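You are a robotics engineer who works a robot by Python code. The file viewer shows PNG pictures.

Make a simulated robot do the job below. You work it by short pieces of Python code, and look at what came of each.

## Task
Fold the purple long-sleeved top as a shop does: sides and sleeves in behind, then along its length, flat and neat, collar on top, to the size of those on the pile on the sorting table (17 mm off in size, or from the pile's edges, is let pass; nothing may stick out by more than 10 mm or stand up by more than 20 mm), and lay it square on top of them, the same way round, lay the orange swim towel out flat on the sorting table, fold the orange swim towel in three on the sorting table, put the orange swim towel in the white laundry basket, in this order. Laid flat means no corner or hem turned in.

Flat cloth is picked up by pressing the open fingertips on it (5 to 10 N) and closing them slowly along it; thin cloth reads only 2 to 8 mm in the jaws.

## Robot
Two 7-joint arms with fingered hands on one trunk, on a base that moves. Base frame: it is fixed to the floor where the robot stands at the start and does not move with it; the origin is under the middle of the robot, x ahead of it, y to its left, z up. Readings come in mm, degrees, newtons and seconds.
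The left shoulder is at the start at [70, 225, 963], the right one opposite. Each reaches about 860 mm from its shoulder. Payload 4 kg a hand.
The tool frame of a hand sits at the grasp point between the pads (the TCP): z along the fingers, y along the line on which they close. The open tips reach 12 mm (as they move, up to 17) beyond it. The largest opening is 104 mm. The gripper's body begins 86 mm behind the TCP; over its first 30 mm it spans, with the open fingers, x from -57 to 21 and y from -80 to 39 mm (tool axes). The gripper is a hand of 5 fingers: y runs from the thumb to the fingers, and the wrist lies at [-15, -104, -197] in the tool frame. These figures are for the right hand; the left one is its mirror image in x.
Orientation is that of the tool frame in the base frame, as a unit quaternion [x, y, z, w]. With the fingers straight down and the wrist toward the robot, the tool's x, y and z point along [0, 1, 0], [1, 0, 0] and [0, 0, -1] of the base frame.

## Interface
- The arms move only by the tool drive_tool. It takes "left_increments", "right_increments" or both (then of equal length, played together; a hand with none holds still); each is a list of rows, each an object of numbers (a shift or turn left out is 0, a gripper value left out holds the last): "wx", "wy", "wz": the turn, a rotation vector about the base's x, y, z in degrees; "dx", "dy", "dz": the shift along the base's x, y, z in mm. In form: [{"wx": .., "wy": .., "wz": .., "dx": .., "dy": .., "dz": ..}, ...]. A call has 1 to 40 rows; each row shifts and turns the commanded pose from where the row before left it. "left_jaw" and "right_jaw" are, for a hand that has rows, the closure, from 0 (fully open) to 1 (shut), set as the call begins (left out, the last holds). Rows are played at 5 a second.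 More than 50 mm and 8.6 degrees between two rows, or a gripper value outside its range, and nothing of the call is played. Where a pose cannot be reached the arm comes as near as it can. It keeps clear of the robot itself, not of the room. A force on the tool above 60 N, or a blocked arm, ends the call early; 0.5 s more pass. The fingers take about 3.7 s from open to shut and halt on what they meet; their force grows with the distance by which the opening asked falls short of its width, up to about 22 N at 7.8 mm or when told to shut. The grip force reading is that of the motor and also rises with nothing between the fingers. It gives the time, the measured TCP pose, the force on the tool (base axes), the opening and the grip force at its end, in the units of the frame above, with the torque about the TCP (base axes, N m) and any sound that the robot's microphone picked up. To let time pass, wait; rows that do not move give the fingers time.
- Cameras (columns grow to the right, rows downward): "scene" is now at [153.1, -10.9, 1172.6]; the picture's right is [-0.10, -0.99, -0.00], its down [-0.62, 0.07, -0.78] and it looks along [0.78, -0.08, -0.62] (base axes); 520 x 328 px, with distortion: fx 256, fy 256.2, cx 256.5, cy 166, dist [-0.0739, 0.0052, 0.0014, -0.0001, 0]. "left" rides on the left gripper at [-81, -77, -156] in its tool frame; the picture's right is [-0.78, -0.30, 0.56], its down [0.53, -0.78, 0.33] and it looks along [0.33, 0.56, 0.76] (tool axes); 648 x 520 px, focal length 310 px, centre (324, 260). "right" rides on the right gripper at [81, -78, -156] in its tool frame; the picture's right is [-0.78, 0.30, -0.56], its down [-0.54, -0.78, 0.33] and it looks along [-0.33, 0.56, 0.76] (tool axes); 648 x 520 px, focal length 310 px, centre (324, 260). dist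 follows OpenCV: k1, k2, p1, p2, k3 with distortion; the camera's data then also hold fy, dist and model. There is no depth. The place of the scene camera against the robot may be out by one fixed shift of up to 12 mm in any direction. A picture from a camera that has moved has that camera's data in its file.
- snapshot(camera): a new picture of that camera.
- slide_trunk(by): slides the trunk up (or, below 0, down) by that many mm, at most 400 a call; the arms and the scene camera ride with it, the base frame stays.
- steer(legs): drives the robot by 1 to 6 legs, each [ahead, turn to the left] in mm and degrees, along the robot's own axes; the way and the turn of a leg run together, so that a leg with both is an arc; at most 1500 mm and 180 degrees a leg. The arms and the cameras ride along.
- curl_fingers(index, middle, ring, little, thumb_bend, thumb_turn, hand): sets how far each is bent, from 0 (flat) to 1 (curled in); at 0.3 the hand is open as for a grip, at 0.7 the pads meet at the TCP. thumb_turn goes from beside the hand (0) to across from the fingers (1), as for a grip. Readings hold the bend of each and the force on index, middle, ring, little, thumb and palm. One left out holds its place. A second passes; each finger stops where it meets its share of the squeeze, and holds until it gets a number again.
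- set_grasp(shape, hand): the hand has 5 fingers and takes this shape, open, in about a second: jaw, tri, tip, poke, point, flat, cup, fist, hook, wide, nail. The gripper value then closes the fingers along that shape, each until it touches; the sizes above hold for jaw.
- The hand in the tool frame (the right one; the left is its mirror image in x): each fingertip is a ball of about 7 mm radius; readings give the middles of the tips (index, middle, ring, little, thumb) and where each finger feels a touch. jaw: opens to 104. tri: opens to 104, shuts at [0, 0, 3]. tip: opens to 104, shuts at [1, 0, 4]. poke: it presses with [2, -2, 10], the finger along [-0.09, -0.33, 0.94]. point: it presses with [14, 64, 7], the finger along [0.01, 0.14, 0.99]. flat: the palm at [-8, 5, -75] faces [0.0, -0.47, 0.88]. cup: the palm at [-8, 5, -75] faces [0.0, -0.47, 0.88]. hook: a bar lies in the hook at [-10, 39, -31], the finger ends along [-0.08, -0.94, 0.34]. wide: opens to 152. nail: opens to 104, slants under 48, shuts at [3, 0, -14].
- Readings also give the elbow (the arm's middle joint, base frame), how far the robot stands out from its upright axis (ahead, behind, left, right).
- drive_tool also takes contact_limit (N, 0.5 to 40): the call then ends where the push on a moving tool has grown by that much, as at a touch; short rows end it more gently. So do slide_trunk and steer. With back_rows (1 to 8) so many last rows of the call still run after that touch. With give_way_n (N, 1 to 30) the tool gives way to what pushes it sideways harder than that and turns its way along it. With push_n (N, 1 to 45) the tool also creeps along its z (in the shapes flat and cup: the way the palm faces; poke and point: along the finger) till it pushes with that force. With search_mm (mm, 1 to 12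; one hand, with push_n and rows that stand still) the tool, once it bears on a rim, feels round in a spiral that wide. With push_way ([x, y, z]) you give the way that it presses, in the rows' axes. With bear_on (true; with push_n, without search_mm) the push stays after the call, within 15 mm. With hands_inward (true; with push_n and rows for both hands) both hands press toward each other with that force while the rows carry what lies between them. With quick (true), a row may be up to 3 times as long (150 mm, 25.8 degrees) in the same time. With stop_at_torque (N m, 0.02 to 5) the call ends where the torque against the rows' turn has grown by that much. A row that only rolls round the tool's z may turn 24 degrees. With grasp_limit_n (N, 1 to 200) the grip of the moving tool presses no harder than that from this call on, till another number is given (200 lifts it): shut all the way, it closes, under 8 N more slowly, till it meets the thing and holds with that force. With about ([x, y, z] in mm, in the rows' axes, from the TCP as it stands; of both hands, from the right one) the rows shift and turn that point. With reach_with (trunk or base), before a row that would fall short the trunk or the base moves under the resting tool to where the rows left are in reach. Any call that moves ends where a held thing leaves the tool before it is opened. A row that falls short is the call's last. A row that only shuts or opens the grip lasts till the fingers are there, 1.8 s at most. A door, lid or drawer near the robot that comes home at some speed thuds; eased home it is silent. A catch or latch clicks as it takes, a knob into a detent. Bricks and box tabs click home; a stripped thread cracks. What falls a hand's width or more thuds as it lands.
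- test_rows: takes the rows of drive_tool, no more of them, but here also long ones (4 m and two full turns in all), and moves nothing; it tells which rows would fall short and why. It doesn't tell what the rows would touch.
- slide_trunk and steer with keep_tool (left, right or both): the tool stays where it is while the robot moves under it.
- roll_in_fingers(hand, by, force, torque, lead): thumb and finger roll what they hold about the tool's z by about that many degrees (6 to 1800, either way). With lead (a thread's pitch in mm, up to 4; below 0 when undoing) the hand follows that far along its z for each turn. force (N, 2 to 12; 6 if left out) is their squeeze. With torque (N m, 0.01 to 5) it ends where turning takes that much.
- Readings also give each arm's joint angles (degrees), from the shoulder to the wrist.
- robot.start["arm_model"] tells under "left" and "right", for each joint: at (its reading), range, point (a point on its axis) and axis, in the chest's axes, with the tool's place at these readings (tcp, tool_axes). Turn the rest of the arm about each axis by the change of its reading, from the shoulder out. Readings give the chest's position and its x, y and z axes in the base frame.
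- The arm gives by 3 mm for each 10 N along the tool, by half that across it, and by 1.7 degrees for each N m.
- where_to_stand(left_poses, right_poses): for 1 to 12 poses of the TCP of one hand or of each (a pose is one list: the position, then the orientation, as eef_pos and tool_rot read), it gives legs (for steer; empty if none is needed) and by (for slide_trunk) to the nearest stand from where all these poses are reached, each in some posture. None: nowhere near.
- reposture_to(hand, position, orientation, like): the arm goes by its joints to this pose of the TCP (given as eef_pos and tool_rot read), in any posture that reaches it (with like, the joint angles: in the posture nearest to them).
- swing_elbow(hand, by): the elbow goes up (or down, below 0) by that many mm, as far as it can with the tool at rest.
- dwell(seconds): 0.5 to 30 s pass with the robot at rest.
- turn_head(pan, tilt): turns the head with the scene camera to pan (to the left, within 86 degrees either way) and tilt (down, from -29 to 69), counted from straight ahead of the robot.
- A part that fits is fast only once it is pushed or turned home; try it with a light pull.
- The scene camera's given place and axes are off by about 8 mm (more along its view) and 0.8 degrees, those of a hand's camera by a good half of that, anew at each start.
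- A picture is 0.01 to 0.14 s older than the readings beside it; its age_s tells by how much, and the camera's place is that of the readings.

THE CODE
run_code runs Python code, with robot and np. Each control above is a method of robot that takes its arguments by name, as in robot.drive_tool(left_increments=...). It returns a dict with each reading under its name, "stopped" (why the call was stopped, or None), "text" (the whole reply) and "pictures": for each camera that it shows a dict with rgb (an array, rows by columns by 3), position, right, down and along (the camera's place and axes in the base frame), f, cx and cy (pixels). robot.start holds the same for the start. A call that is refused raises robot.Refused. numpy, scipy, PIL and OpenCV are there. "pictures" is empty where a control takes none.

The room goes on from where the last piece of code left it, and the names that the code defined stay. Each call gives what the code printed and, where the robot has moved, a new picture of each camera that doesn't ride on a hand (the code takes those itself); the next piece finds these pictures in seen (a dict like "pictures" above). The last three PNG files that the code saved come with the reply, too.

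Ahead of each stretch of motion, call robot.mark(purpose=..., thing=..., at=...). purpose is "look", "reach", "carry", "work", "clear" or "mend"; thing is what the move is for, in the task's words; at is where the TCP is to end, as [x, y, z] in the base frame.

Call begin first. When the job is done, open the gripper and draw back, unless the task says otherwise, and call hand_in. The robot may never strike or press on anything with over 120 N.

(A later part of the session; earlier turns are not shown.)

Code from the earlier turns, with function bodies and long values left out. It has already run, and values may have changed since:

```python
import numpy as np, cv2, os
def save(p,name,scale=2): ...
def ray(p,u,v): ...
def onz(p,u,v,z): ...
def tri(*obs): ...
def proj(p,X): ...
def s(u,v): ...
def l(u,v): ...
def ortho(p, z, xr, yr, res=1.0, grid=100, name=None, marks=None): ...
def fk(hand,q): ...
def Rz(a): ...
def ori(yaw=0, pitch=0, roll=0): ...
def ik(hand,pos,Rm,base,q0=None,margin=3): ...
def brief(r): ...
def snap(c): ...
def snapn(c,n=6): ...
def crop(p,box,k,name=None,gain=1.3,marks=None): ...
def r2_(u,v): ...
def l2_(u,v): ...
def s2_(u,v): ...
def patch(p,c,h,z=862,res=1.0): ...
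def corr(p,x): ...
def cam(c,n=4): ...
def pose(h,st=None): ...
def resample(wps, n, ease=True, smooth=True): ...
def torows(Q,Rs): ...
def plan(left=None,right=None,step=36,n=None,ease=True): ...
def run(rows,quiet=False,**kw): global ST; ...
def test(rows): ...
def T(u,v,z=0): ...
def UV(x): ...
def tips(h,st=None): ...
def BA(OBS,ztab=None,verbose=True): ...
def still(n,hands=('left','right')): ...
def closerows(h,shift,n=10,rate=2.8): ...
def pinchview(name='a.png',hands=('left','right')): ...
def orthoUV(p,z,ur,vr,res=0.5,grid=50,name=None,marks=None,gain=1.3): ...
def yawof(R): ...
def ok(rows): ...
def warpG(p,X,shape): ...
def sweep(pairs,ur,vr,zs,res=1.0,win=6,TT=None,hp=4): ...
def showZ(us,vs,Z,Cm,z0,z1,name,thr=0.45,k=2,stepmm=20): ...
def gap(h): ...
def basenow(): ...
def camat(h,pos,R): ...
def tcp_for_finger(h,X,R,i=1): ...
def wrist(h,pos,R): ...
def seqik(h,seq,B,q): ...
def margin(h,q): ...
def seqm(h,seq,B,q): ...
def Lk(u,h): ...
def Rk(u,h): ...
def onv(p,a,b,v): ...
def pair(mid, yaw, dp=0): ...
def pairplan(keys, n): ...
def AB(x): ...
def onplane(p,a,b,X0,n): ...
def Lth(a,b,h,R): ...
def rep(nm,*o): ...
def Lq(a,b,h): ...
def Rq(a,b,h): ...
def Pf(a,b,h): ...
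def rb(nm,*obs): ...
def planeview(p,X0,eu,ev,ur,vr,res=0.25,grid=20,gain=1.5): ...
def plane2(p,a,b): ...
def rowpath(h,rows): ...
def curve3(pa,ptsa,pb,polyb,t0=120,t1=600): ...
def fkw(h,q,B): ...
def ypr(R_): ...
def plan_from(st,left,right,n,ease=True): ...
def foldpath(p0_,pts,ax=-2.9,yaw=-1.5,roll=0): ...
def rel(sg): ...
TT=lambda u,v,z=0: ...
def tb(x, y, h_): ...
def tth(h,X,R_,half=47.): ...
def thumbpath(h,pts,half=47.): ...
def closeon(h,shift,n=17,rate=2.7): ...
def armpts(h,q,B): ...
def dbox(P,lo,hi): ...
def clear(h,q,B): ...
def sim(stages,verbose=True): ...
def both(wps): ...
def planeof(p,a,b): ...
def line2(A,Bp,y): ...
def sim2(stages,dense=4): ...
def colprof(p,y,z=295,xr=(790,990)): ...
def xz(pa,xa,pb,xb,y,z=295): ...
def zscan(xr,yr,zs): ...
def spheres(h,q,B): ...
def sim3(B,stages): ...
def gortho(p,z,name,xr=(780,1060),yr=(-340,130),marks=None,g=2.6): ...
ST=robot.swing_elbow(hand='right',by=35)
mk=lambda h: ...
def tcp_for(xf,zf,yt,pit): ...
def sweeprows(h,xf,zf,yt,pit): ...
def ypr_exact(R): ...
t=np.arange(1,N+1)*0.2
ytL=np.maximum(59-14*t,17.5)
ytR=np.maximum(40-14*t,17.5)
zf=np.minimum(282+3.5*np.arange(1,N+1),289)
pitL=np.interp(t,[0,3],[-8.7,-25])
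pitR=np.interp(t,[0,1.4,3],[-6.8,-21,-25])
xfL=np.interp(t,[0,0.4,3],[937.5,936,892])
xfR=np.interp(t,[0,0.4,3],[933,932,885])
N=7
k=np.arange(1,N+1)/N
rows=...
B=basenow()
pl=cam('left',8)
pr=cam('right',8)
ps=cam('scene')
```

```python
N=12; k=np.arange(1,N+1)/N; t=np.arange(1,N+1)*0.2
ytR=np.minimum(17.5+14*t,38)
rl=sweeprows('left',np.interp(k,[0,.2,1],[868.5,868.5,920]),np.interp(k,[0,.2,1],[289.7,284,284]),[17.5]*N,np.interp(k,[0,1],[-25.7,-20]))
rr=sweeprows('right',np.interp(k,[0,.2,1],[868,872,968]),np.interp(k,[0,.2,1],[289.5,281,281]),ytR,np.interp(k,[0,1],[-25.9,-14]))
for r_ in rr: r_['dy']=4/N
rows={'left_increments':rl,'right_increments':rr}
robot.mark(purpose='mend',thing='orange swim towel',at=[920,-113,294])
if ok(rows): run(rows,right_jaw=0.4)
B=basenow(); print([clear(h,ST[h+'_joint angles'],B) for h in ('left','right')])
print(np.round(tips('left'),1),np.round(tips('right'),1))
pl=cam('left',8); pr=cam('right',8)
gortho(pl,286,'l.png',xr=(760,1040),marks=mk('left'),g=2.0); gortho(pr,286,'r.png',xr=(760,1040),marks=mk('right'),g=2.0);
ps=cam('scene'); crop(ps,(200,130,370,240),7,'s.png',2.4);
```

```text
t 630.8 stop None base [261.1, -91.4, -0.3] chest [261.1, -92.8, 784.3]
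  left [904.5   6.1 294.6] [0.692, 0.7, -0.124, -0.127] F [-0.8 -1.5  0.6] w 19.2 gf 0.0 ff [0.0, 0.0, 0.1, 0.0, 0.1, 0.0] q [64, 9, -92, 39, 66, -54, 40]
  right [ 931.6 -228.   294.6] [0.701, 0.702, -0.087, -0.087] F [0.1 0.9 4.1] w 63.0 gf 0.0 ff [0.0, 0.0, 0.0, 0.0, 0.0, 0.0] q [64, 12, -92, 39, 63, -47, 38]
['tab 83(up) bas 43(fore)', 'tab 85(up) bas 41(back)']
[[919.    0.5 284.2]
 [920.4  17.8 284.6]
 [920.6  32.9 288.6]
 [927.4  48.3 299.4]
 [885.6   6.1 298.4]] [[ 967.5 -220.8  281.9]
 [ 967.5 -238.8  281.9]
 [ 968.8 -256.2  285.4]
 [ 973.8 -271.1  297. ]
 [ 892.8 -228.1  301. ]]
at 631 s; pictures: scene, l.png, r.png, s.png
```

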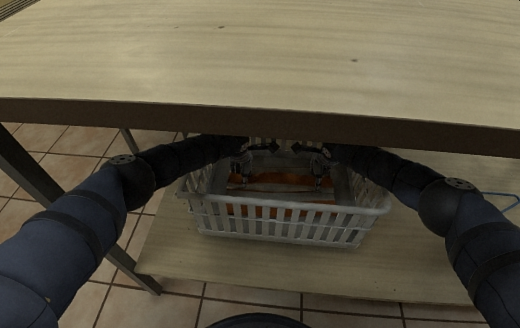

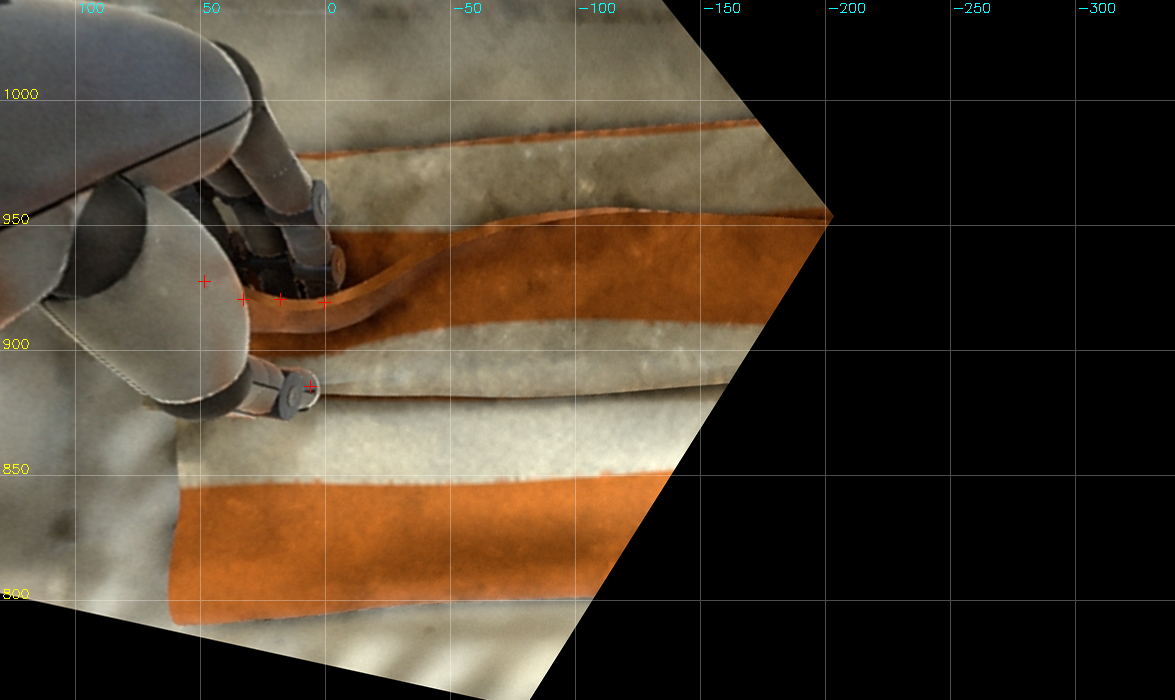

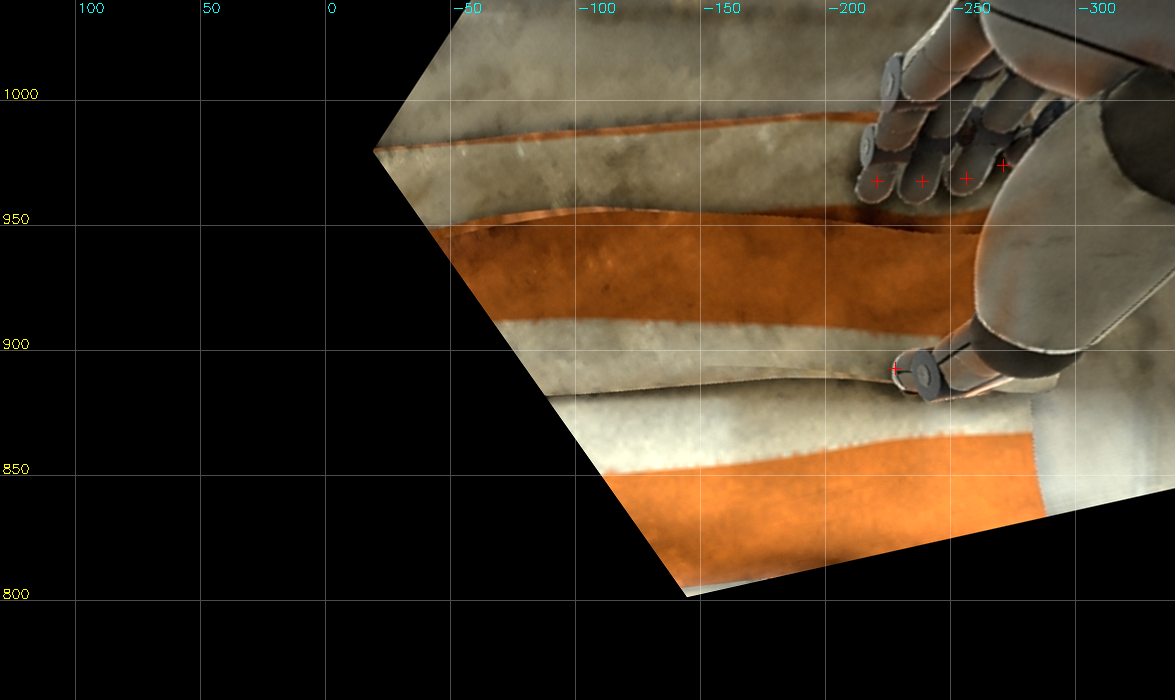

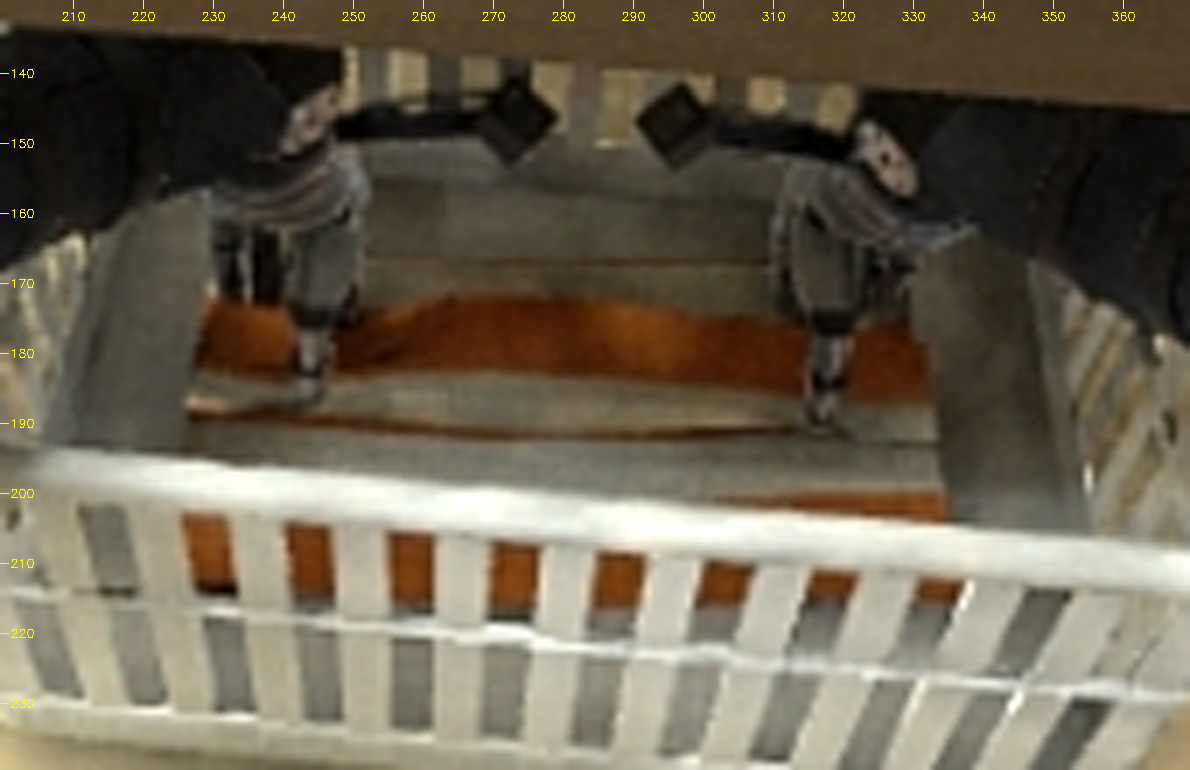

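```python
N=6; k=np.arange(1,N+1)/N; t=np.arange(1,N+1)*0.2
rl=sweeprows('left',np.interp(k,[0,1],[919.5,914]),np.interp(k,[0,.5,1],[284.4,290,291]),np.maximum(17.5-14*t,7),np.interp(k,[0,.6,1],[-20.4,-13,-13]))
rows={'left_increments':rl+[{'dx':0}]*2}
robot.mark(purpose='mend',thing='orange swim towel',at=[885,6,325])
if ok(rows):
    run(rows,left_jaw=1.0); print(gap('left'))
    rows={'left_increments':[{'dx':-2,'dz':6},{'dx':-3,'dz':6},{'dx':-4,'dz':6},{'dx':-6,'dz':5},{'dx':-7,'dz':3}]}
    if ok(rows): run(rows); print(gap('left'))
print(np.round(tips('left'),1),np.round(tips('right'),1))
pl=cam('left',8); pr=cam('right',8)
gortho(pl,286,'l.png',xr=(760,1040),marks=mk('left'),g=2.0); gortho(pr,286,'r.png',xr=(760,1040),marks=mk('right'),g=2.0);
ps=cam('scene'); crop(ps,(200,130,370,240),7,'s.png',2.4);
```

```text
t 632.9 stop None base [261.1, -91.4, -0.3] chest [261.1, -92.8, 785.0]
  left [908.9   6.  297. ] [0.697, 0.708, -0.078, -0.081] F [-0.4 -1.6  0.9] w 0.0 gf 22.2 ff [0.0, 0.1, 0.1, 0.0, 0.1, 0.0] q [65, 13, -96, 50, 57, -49, 53]
  right [ 932.  -229.3  295.1] [0.701, 0.702, -0.087, -0.085] F [1.  0.9 3.7] w 63.2 gf 0.2 ff [0.0, 0.0, 0.0, 0.1, 0.0, 0.0] q [64, 12, -92, 39, 63, -47, 38]
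15.3
t 634.4 stop None base [261.1, -91.4, -0.3] chest [261.3, -92.8, 785.0]
  left [886.6   6.1 322.3] [0.697, 0.708, -0.078, -0.081] F [ 1.8 -2.3 -1. ] w 0.0 gf 22.2 ff [0.1, 0.1, 0.1, 0.0, 0.0, 0.0] q [67, 19, -96, 63, 53, -54, 60]
  right [ 932.  -229.   294.9] [0.701, 0.702, -0.087, -0.087] F [1.2 1.3 3.7] w 63.2 gf 0.1 ff [0.1, 0.1, 0.1, 0.0, 0.1, 0.0] q [64, 12, -92, 39, 63, -47, 38]
15.3
[[890.9   0.3 316.8]
 [888.1  17.9 317.4]
 [885.2  32.8 322. ]
 [890.1  48.4 334.1]
 [875.9   7.2 320.5]] [[ 966.7 -223.2  281.7]
 [ 967.9 -239.8  282.2]
 [ 969.2 -257.2  285.7]
 [ 974.2 -272.1  297.3]
 [ 893.2 -229.1  301.3]]
at 634 s; pictures: scene, l.png, r.png, s.png
```

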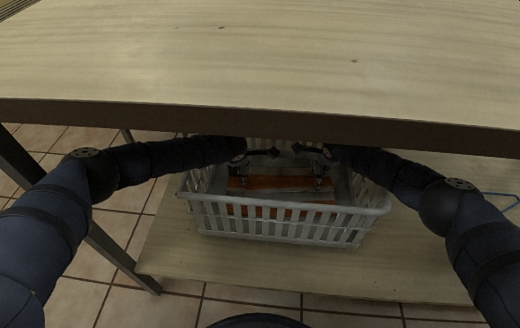

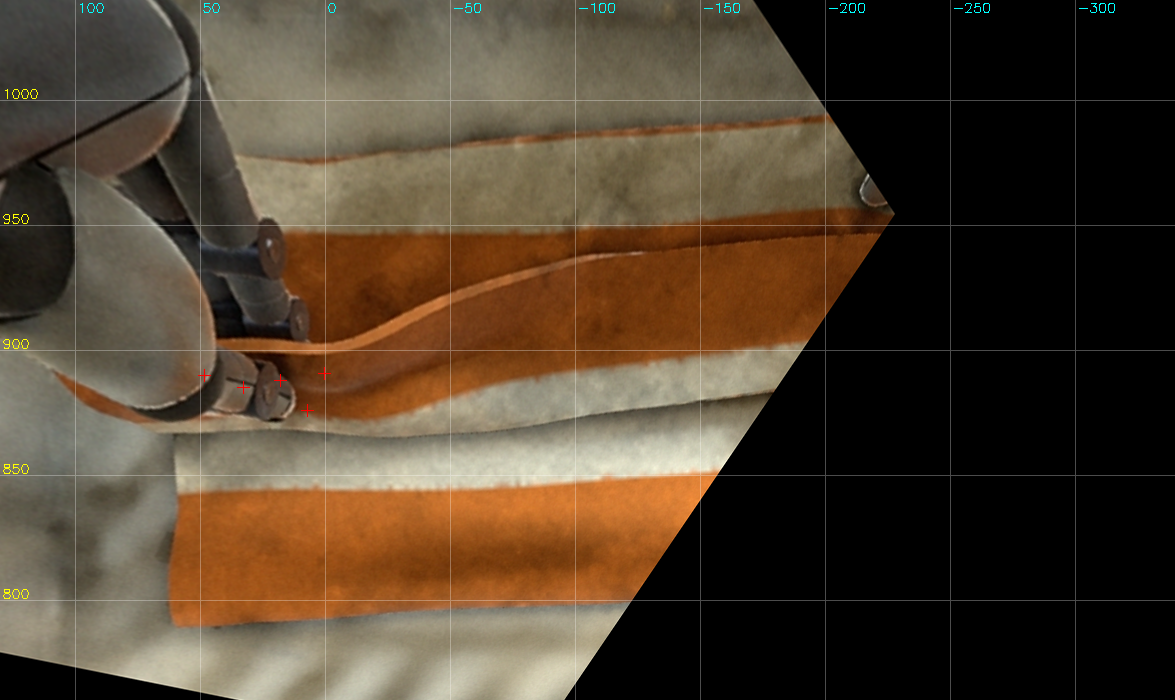

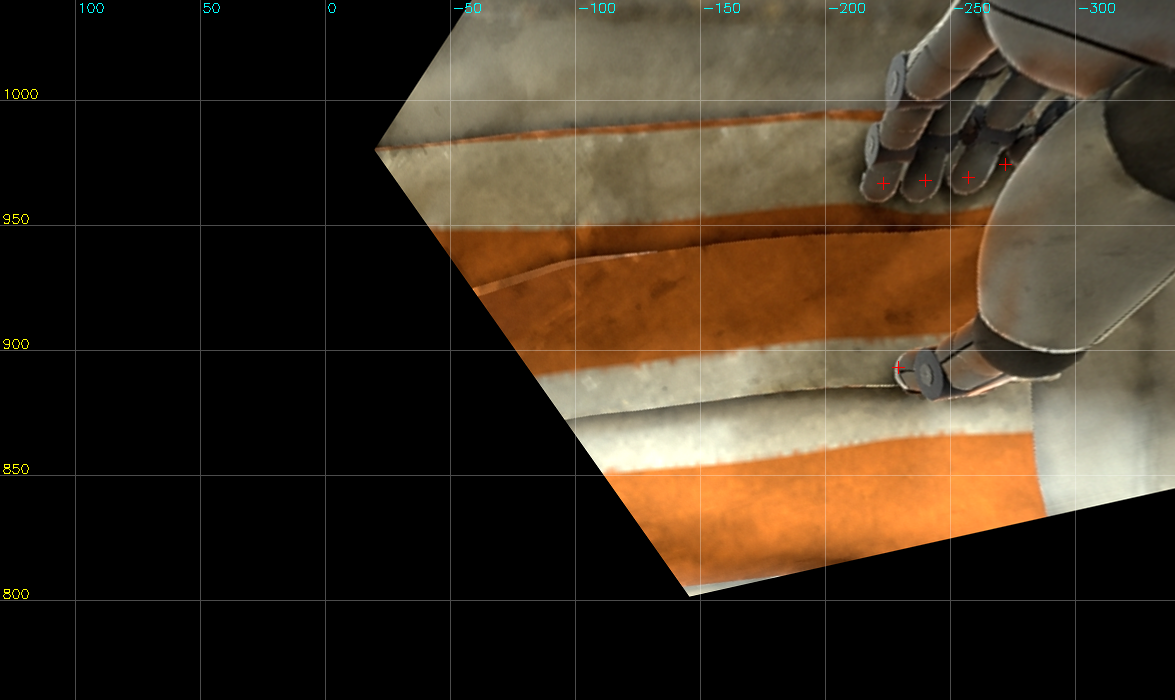

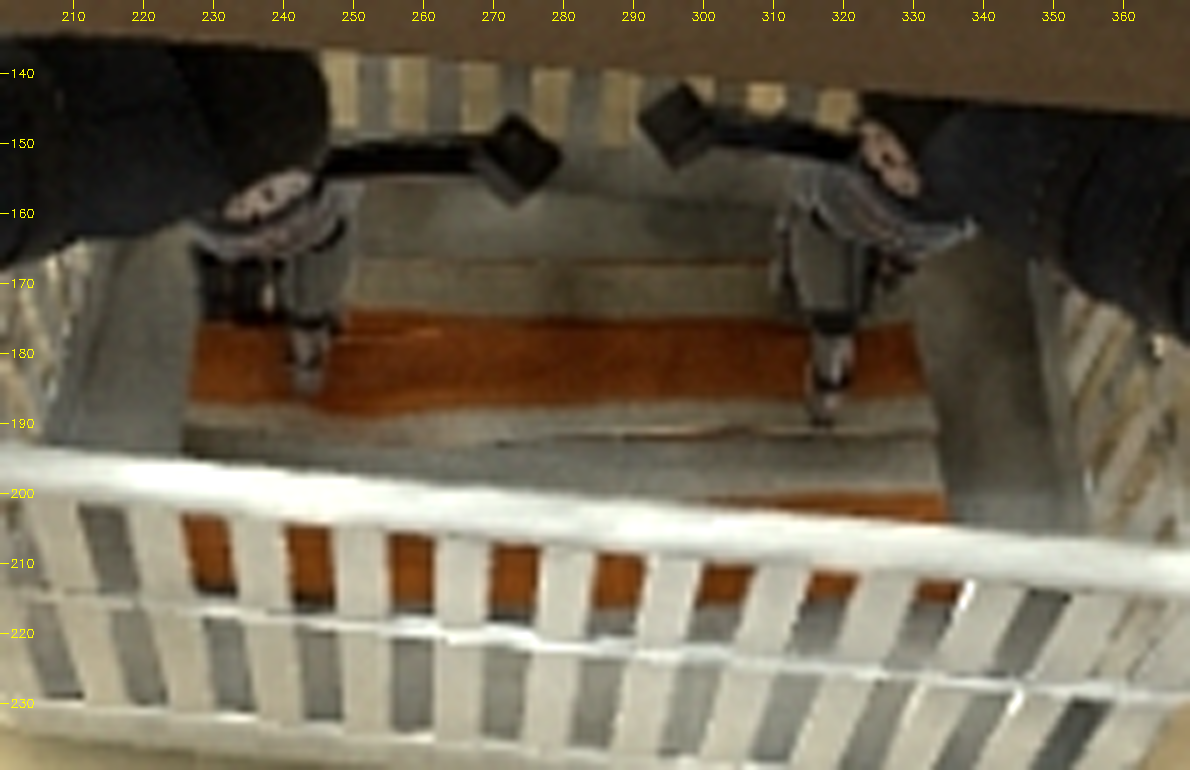

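```python
N=9; k=np.arange(1,N+1)/N; t=np.arange(1,N+1)*0.2
yt=np.maximum(38-14*t,14.8)
pit=-np.degrees(np.arcsin(7.4/(2*yt))); pit[0]=-10; pit[1]=-7
rr=sweeprows('right',np.interp(k,[0,1],[967.5,956]),[281.3]*N,yt,pit)
rows={'right_increments':rr}
robot.mark(purpose='mend',thing='orange swim towel',at=[943,-229,290])
if ok(rows): run(rows,right_jaw=0.85)
print(np.round(tips('right'),1),gap('left'))
pl=cam('left',8); pr=cam('right',8)
gortho(pl,286,'l.png',xr=(760,1040),marks=mk('left'),g=2.0); crop(pr,(120,150,420,420),4,'r.png',2.6)
ps=cam('scene'); crop(ps,(200,130,370,240),7,'s.png',2.4);
```

```text
t 636.7 stop None base [261.1, -91.4, -0.3] chest [261.3, -92.7, 784.6]
  left [886.7   6.1 322.3] [0.697, 0.708, -0.078, -0.081] F [ 2.1 -2.6 -1.1] w 0.0 gf 22.4 ff [0.1, 0.0, 0.0, 0.1, 0.1, 0.0] q [67, 19, -96, 63, 53, -54, 60]
  right [ 942.9 -227.8  289. ] [0.702, 0.7, -0.091, -0.088] F [1.4 0.7 3.4] w 9.0 gf 1.6 ff [0.1, 0.2, 0.1, 0.0, 0.0, 0.0] q [64, 6, -92, 28, 68, -45, 31]
[[ 951.  -221.3  283.2]
 [ 952.6 -238.7  282.6]
 [ 948.2 -255.8  286.9]
 [ 953.6 -271.2  298.8]
 [ 926.8 -228.3  289.2]] 15.3
at 637 s; pictures: scene, l.png, r.png, s.png
```

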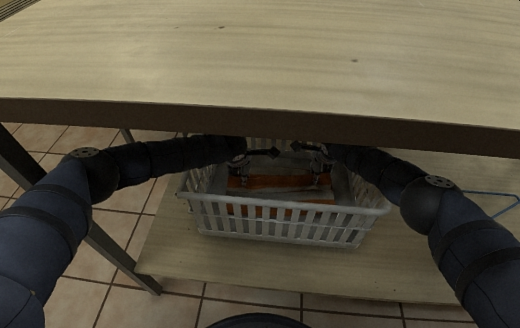

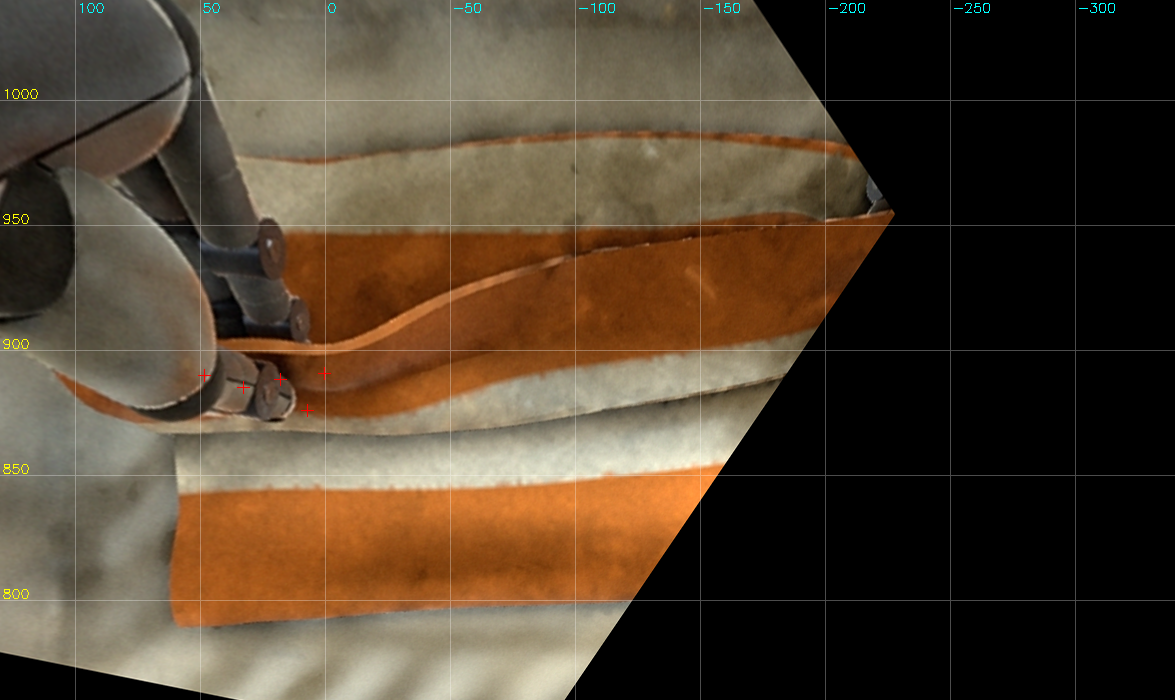

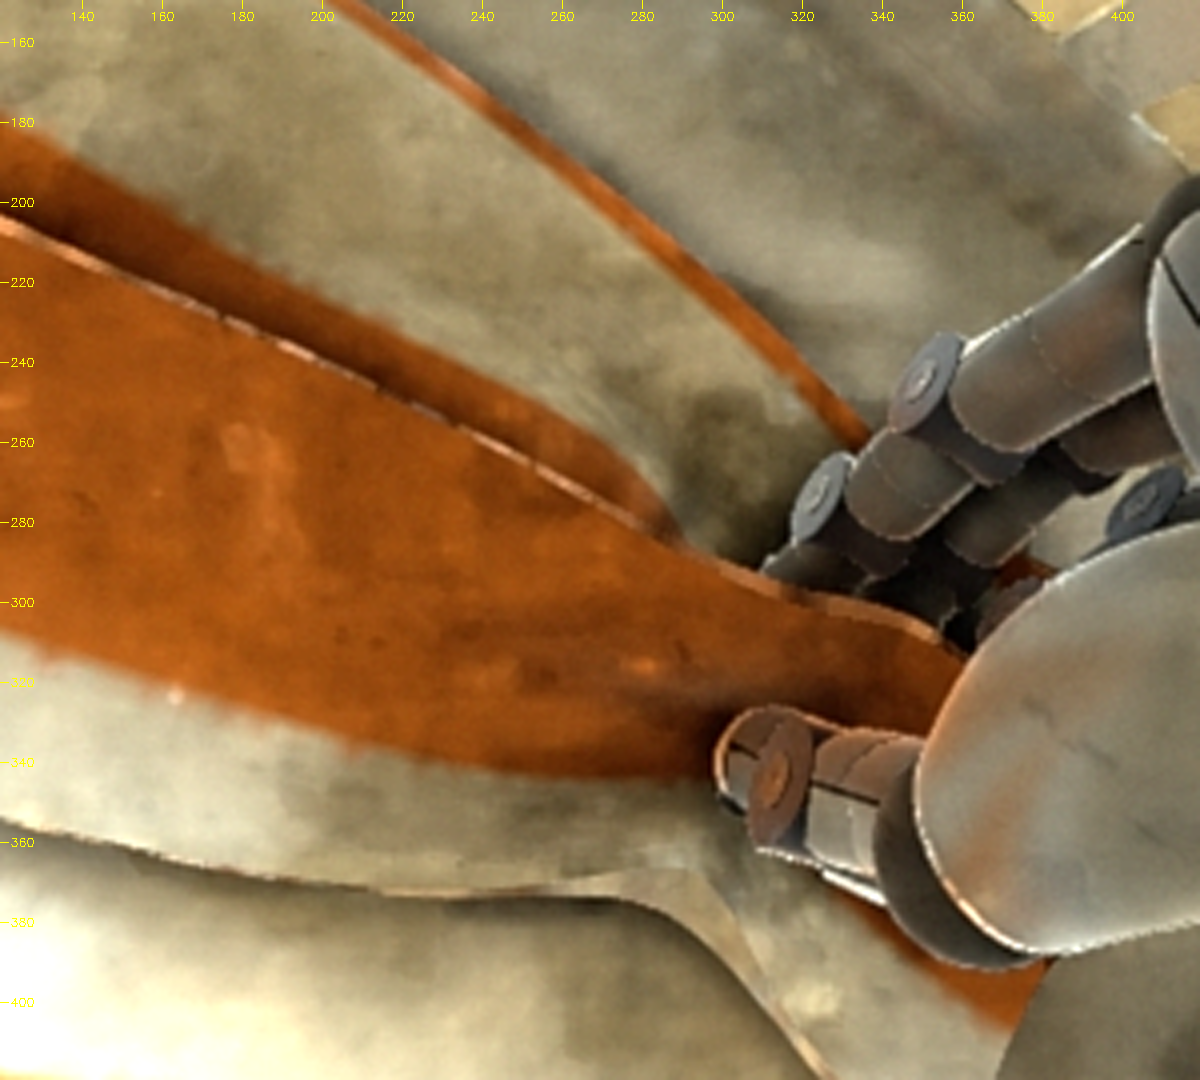

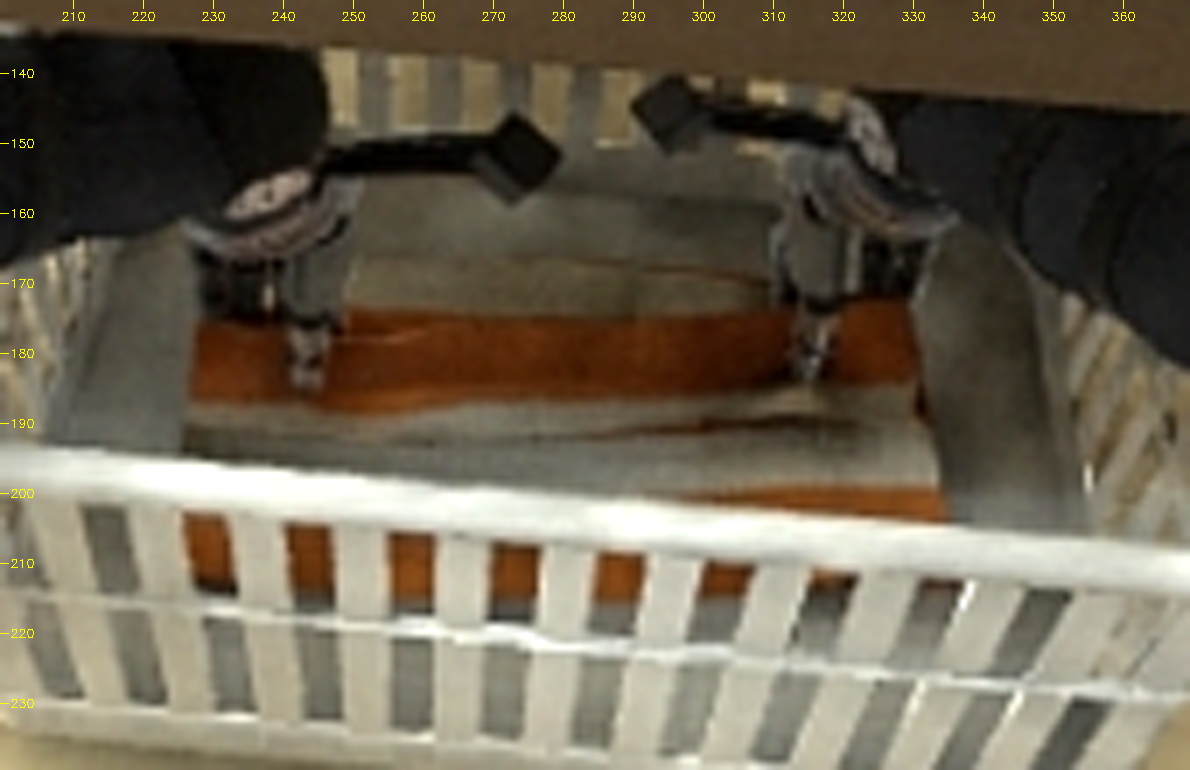

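```python
robot.mark(purpose='mend',thing='orange swim towel',at=[900,-228,325])
rows={'right_increments':[{'dx':-2,'dz':4},{'dx':-2,'dz':3.5},{'dx':-1.5,'dz':1.5},{'dx':0},{'dx':0},{'dx':0}]}
if ok(rows):
    run(rows,right_jaw=1.0); print(gap('right'))
    rows={'right_increments':[{'dx':-3,'dz':6},{'dx':-5,'dz':7},{'dx':-8,'dz':6},{'dx':-10,'dz':5},{'dx':-12,'dz':3}]}
    if ST['stopped'] is None and ok(rows): run(rows); print(gap('right'))
pl=cam('left',8); pr=cam('right',8)
gortho(pl,286,'l.png',xr=(760,1040),marks=mk('left'),g=2.0); gortho(pr,286,'r.png',xr=(760,1040),marks=mk('right'),g=2.0);
ps=cam('scene'); crop(ps,(200,130,370,240),7,'s.png',2.4);
```

```text
t 638.4 stop None base [261.1, -91.4, -0.3] chest [261.4, -92.8, 784.6]
  left [886.7   6.1 322.1] [0.697, 0.708, -0.078, -0.082] F [ 2.1 -2.5 -1. ] w 0.0 gf 21.4 ff [0.0, 0.0, 0.1, 0.0, 0.1, 0.0] q [67, 19, -96, 63, 53, -54, 60]
  right [ 937.1 -228.8  297.6] [0.703, 0.7, -0.09, -0.087] F [1.6 1.1 0.5] w 0.6 gf 22.0 ff [0.0, 0.0, 0.1, 0.0, 0.0, 0.0] q [65, 10, -93, 36, 66, -47, 37]
18.6
t 639.8 stop None base [261.1, -91.4, -0.3] chest [261.3, -92.9, 784.4]
  left [886.6   6.  322.2] [0.697, 0.708, -0.078, -0.082] F [ 2.1 -2.5 -1. ] w 0.0 gf 22.6 ff [0.0, 0.0, 0.1, 0.0, 0.0, 0.1] q [67, 19, -96, 63, 53, -54, 60]
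  right [ 899.7 -228.8  324.8] [0.703, 0.7, -0.09, -0.085] F [ 2.4  1.3 -0.5] w 0.0 gf 21.5 ff [0.0, 0.0, 0.0, 0.0, 0.1, 0.0] q [68, 21, -97, 60, 59, -52, 52]
17.7
at 640 s; pictures: scene, l.png, r.png, s.png
```

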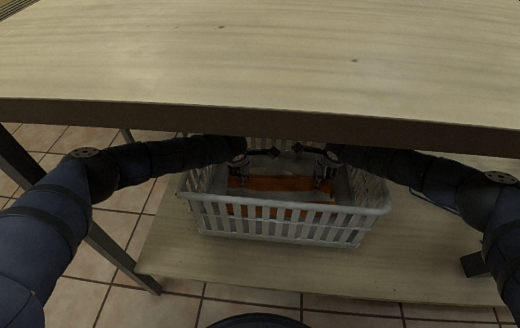

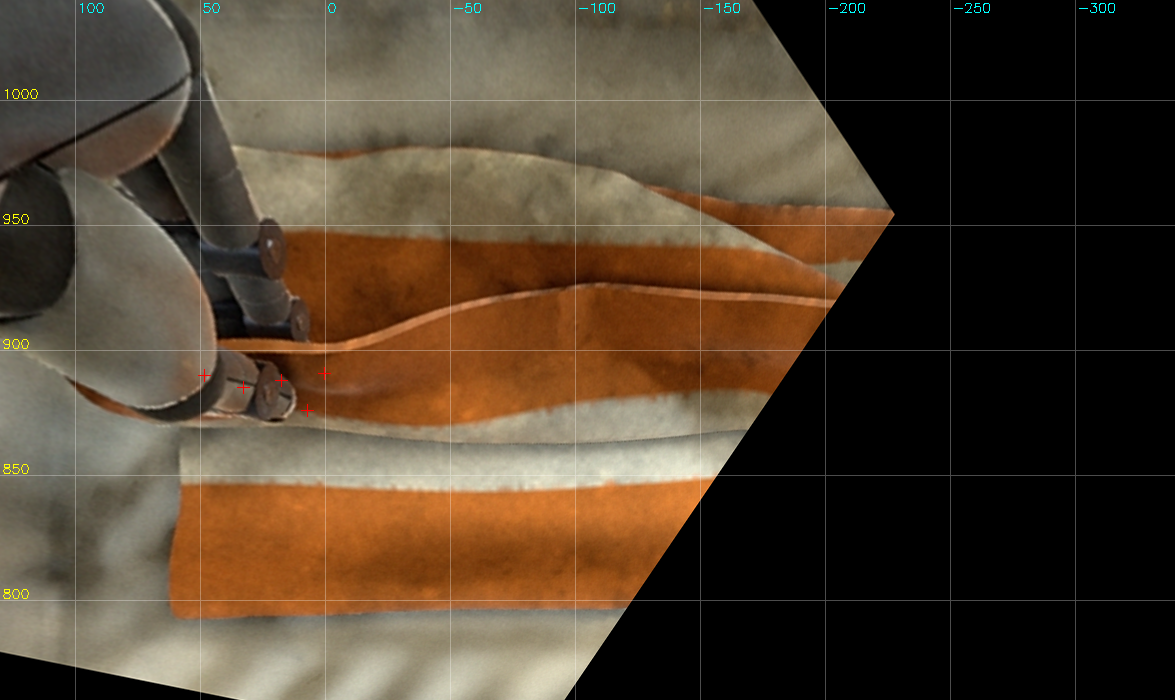

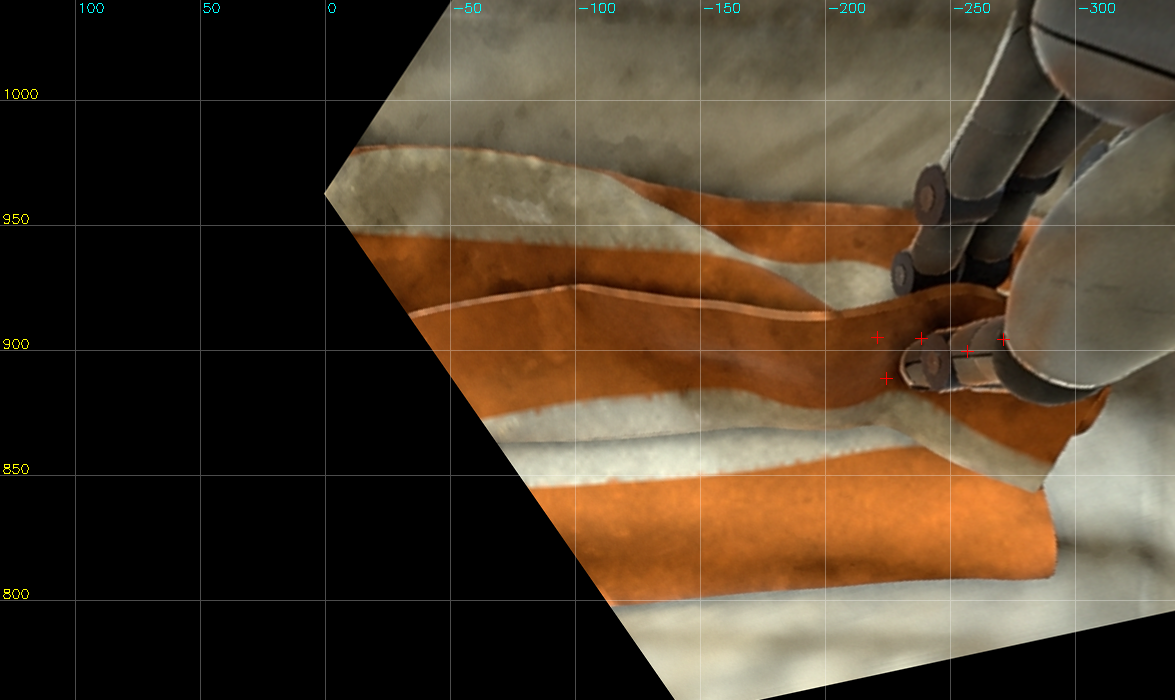

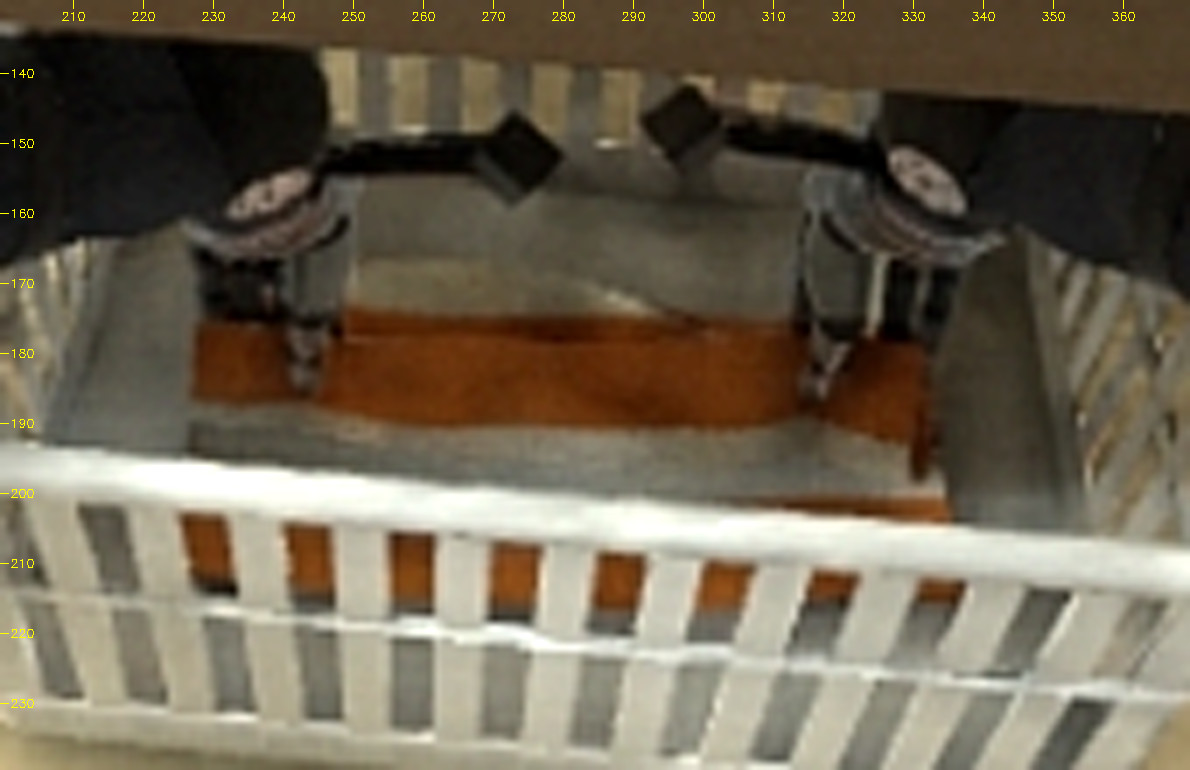

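```python
robot.mark(purpose='mend',thing='orange swim towel',at=[946,-229,299])
rows={'right_increments':[{'dx':12,'dz':-3},{'dx':12,'dz':-5},{'dx':10,'dz':-6},{'dx':7,'dz':-6},{'dx':5,'dz':-5}]}
if ok(rows):
    run(rows)
    run({'right_increments':[{'dx':-2}]*4},right_jaw=0.8)
print(np.round(tips('right'),1),gap('left'))
pl=cam('left',8); pr=cam('right',8)
gortho(pl,286,'l.png',xr=(760,1040),marks=mk('left'),g=2.0); gortho(pr,286,'r.png',xr=(760,1040),marks=mk('right'),g=2.0);
crop(pr,(120,150,420,420),4,'s.png',2.6);
```

```text
t 641.3 stop None base [261.1, -91.4, -0.3] chest [261.4, -92.7, 784.4]
  left [886.7   6.2 322.1] [0.697, 0.708, -0.078, -0.081] F [ 2.  -2.4 -1. ] w 0.0 gf 22.1 ff [0.1, 0.0, 0.0, 0.0, 0.0, 0.0] q [67, 19, -96, 63, 53, -54, 60]
  right [ 945.7 -228.1  300.1] [0.702, 0.7, -0.091, -0.088] F [1.2 1.2 2. ] w 0.0 gf 21.8 ff [0.1, 0.0, 0.1, 0.1, 0.0, 0.0] q [65, 8, -92, 30, 68, -46, 32]
t 642.6 stop None base [261.1, -91.4, -0.3] chest [261.4, -92.8, 784.4]
  left [886.7   6.1 322.1] [0.697, 0.708, -0.078, -0.082] F [ 2.  -2.5 -1. ] w 0.0 gf 22.2 ff [0.0, 0.0, 0.1, 0.0, 0.0, 0.0] q [67, 19, -96, 63, 53, -54, 60]
  right [ 937.  -228.9  299.2] [0.703, 0.7, -0.091, -0.086] F [2.8 0.7 2.6] w 23.0 gf 2.1 ff [0.0, 0.1, 0.1, 0.0, 0.0, 0.0] q [65, 10, -93, 36, 66, -47, 37]
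[[ 953.5 -223.4  290.7]
 [ 953.7 -240.7  290.7]
 [ 954.7 -256.5  294.6]
 [ 959.5 -271.2  306.9]
 [ 918.  -229.4  301.3]] 15.3
at 643 s; pictures: scene, l.png, r.png, s.png
```

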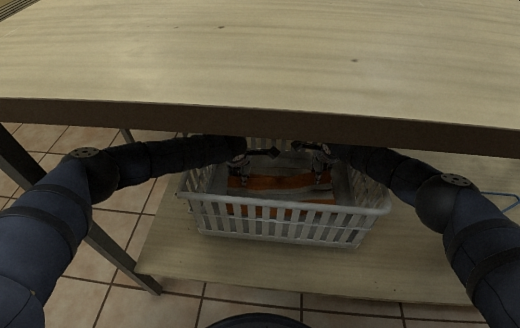

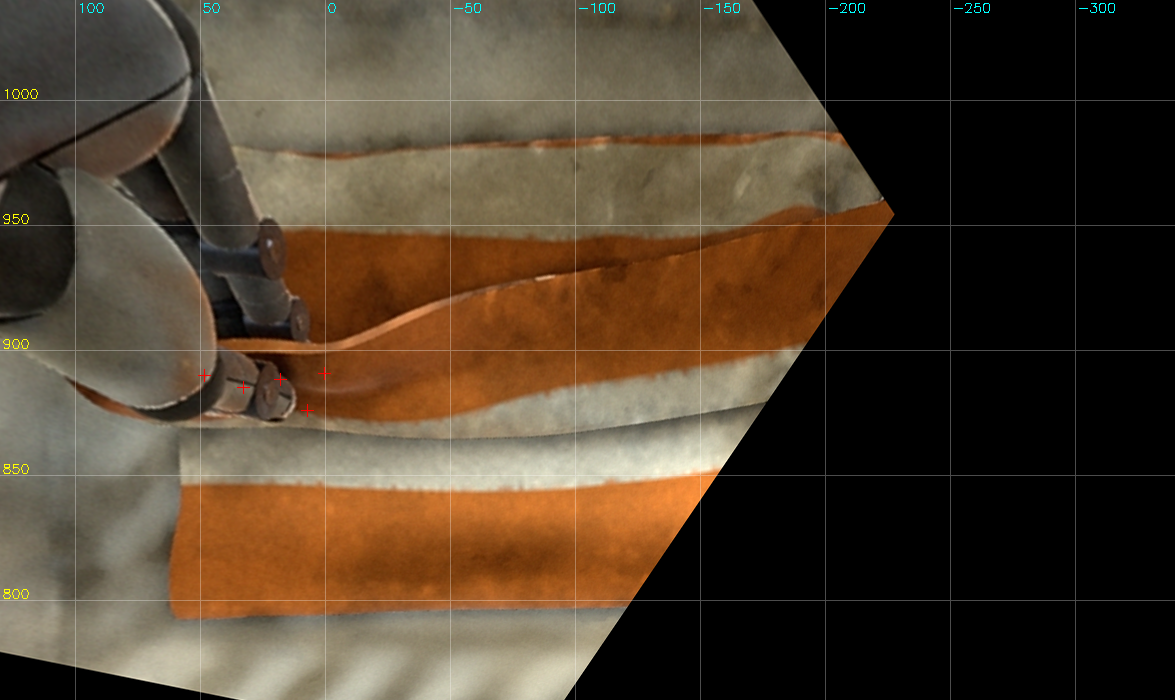

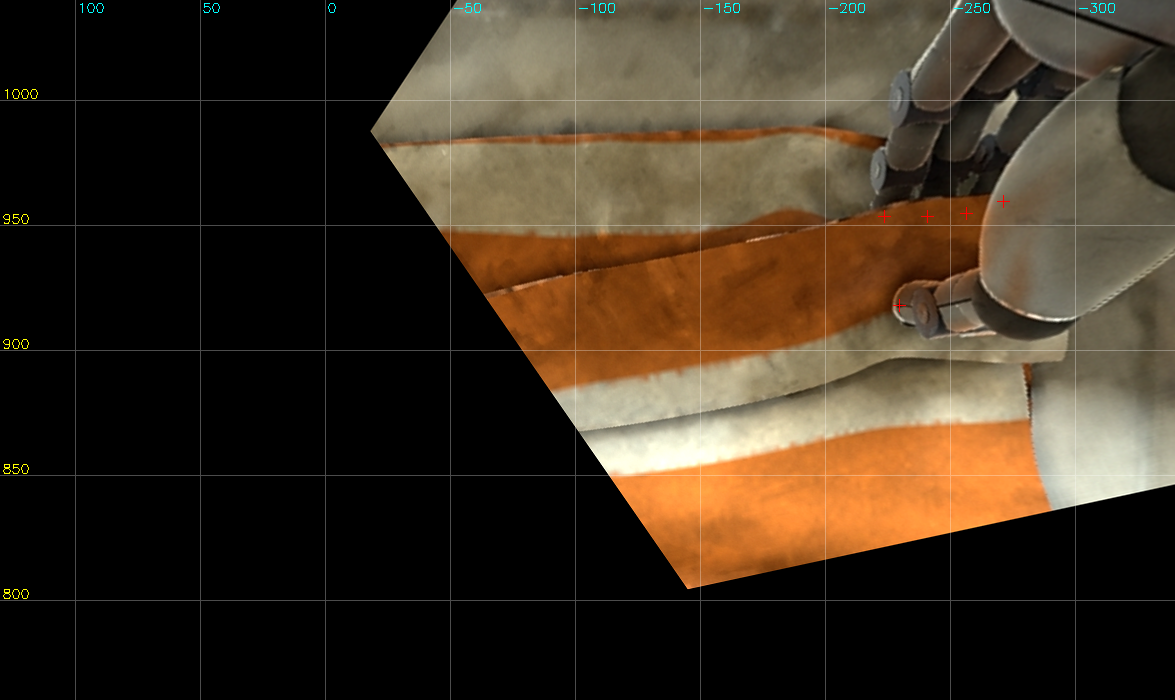

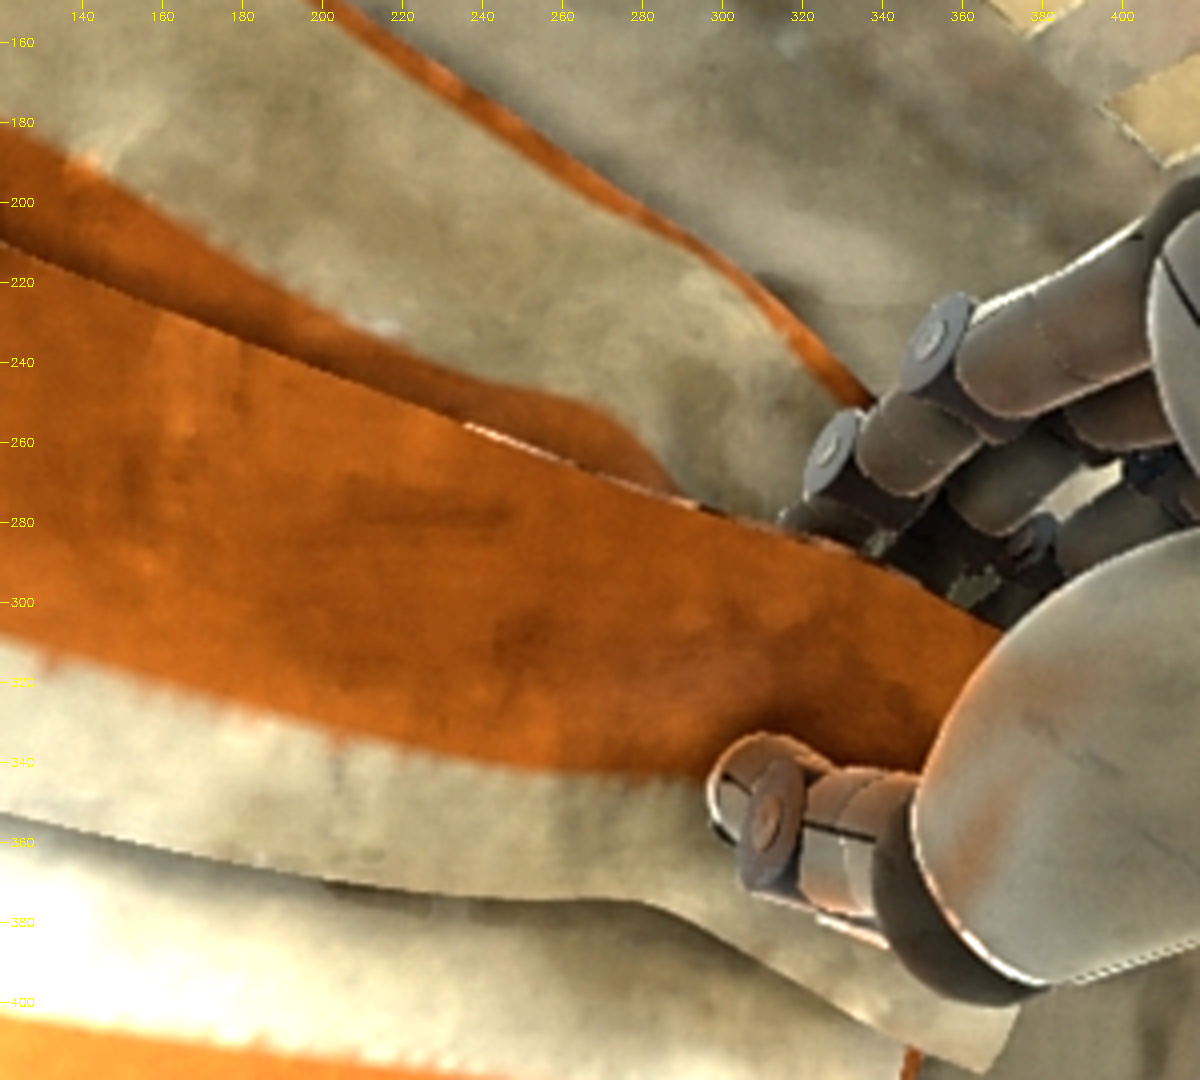

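```python
robot.mark(purpose='mend',thing='orange swim towel',at=[922,-229,320])
rows={'right_increments':[{'dx':-1,'dz':5},{'dx':-2,'dz':5},{'dx':-3,'dz':4},{'dx':-4,'dz':1}]}
if ok(rows):
    run(rows,quiet=True)
    pr=cam('right',6); crop(pr,(120,150,420,420),4,'s.png',2.6); gortho(pr,286,'r.png',xr=(760,1040),marks=mk('right'),g=2.0);
print(np.round(tips('right'),1),gap('left'))
```

```text
[[ 942.2 -223.   306.5]
 [ 944.3 -240.5  306. ]
 [ 945.2 -257.8  310.5]
 [ 948.9 -270.2  321.7]
 [ 909.2 -228.8  316.3]] 15.3
at 644 s; pictures: scene, s.png, r.png
```

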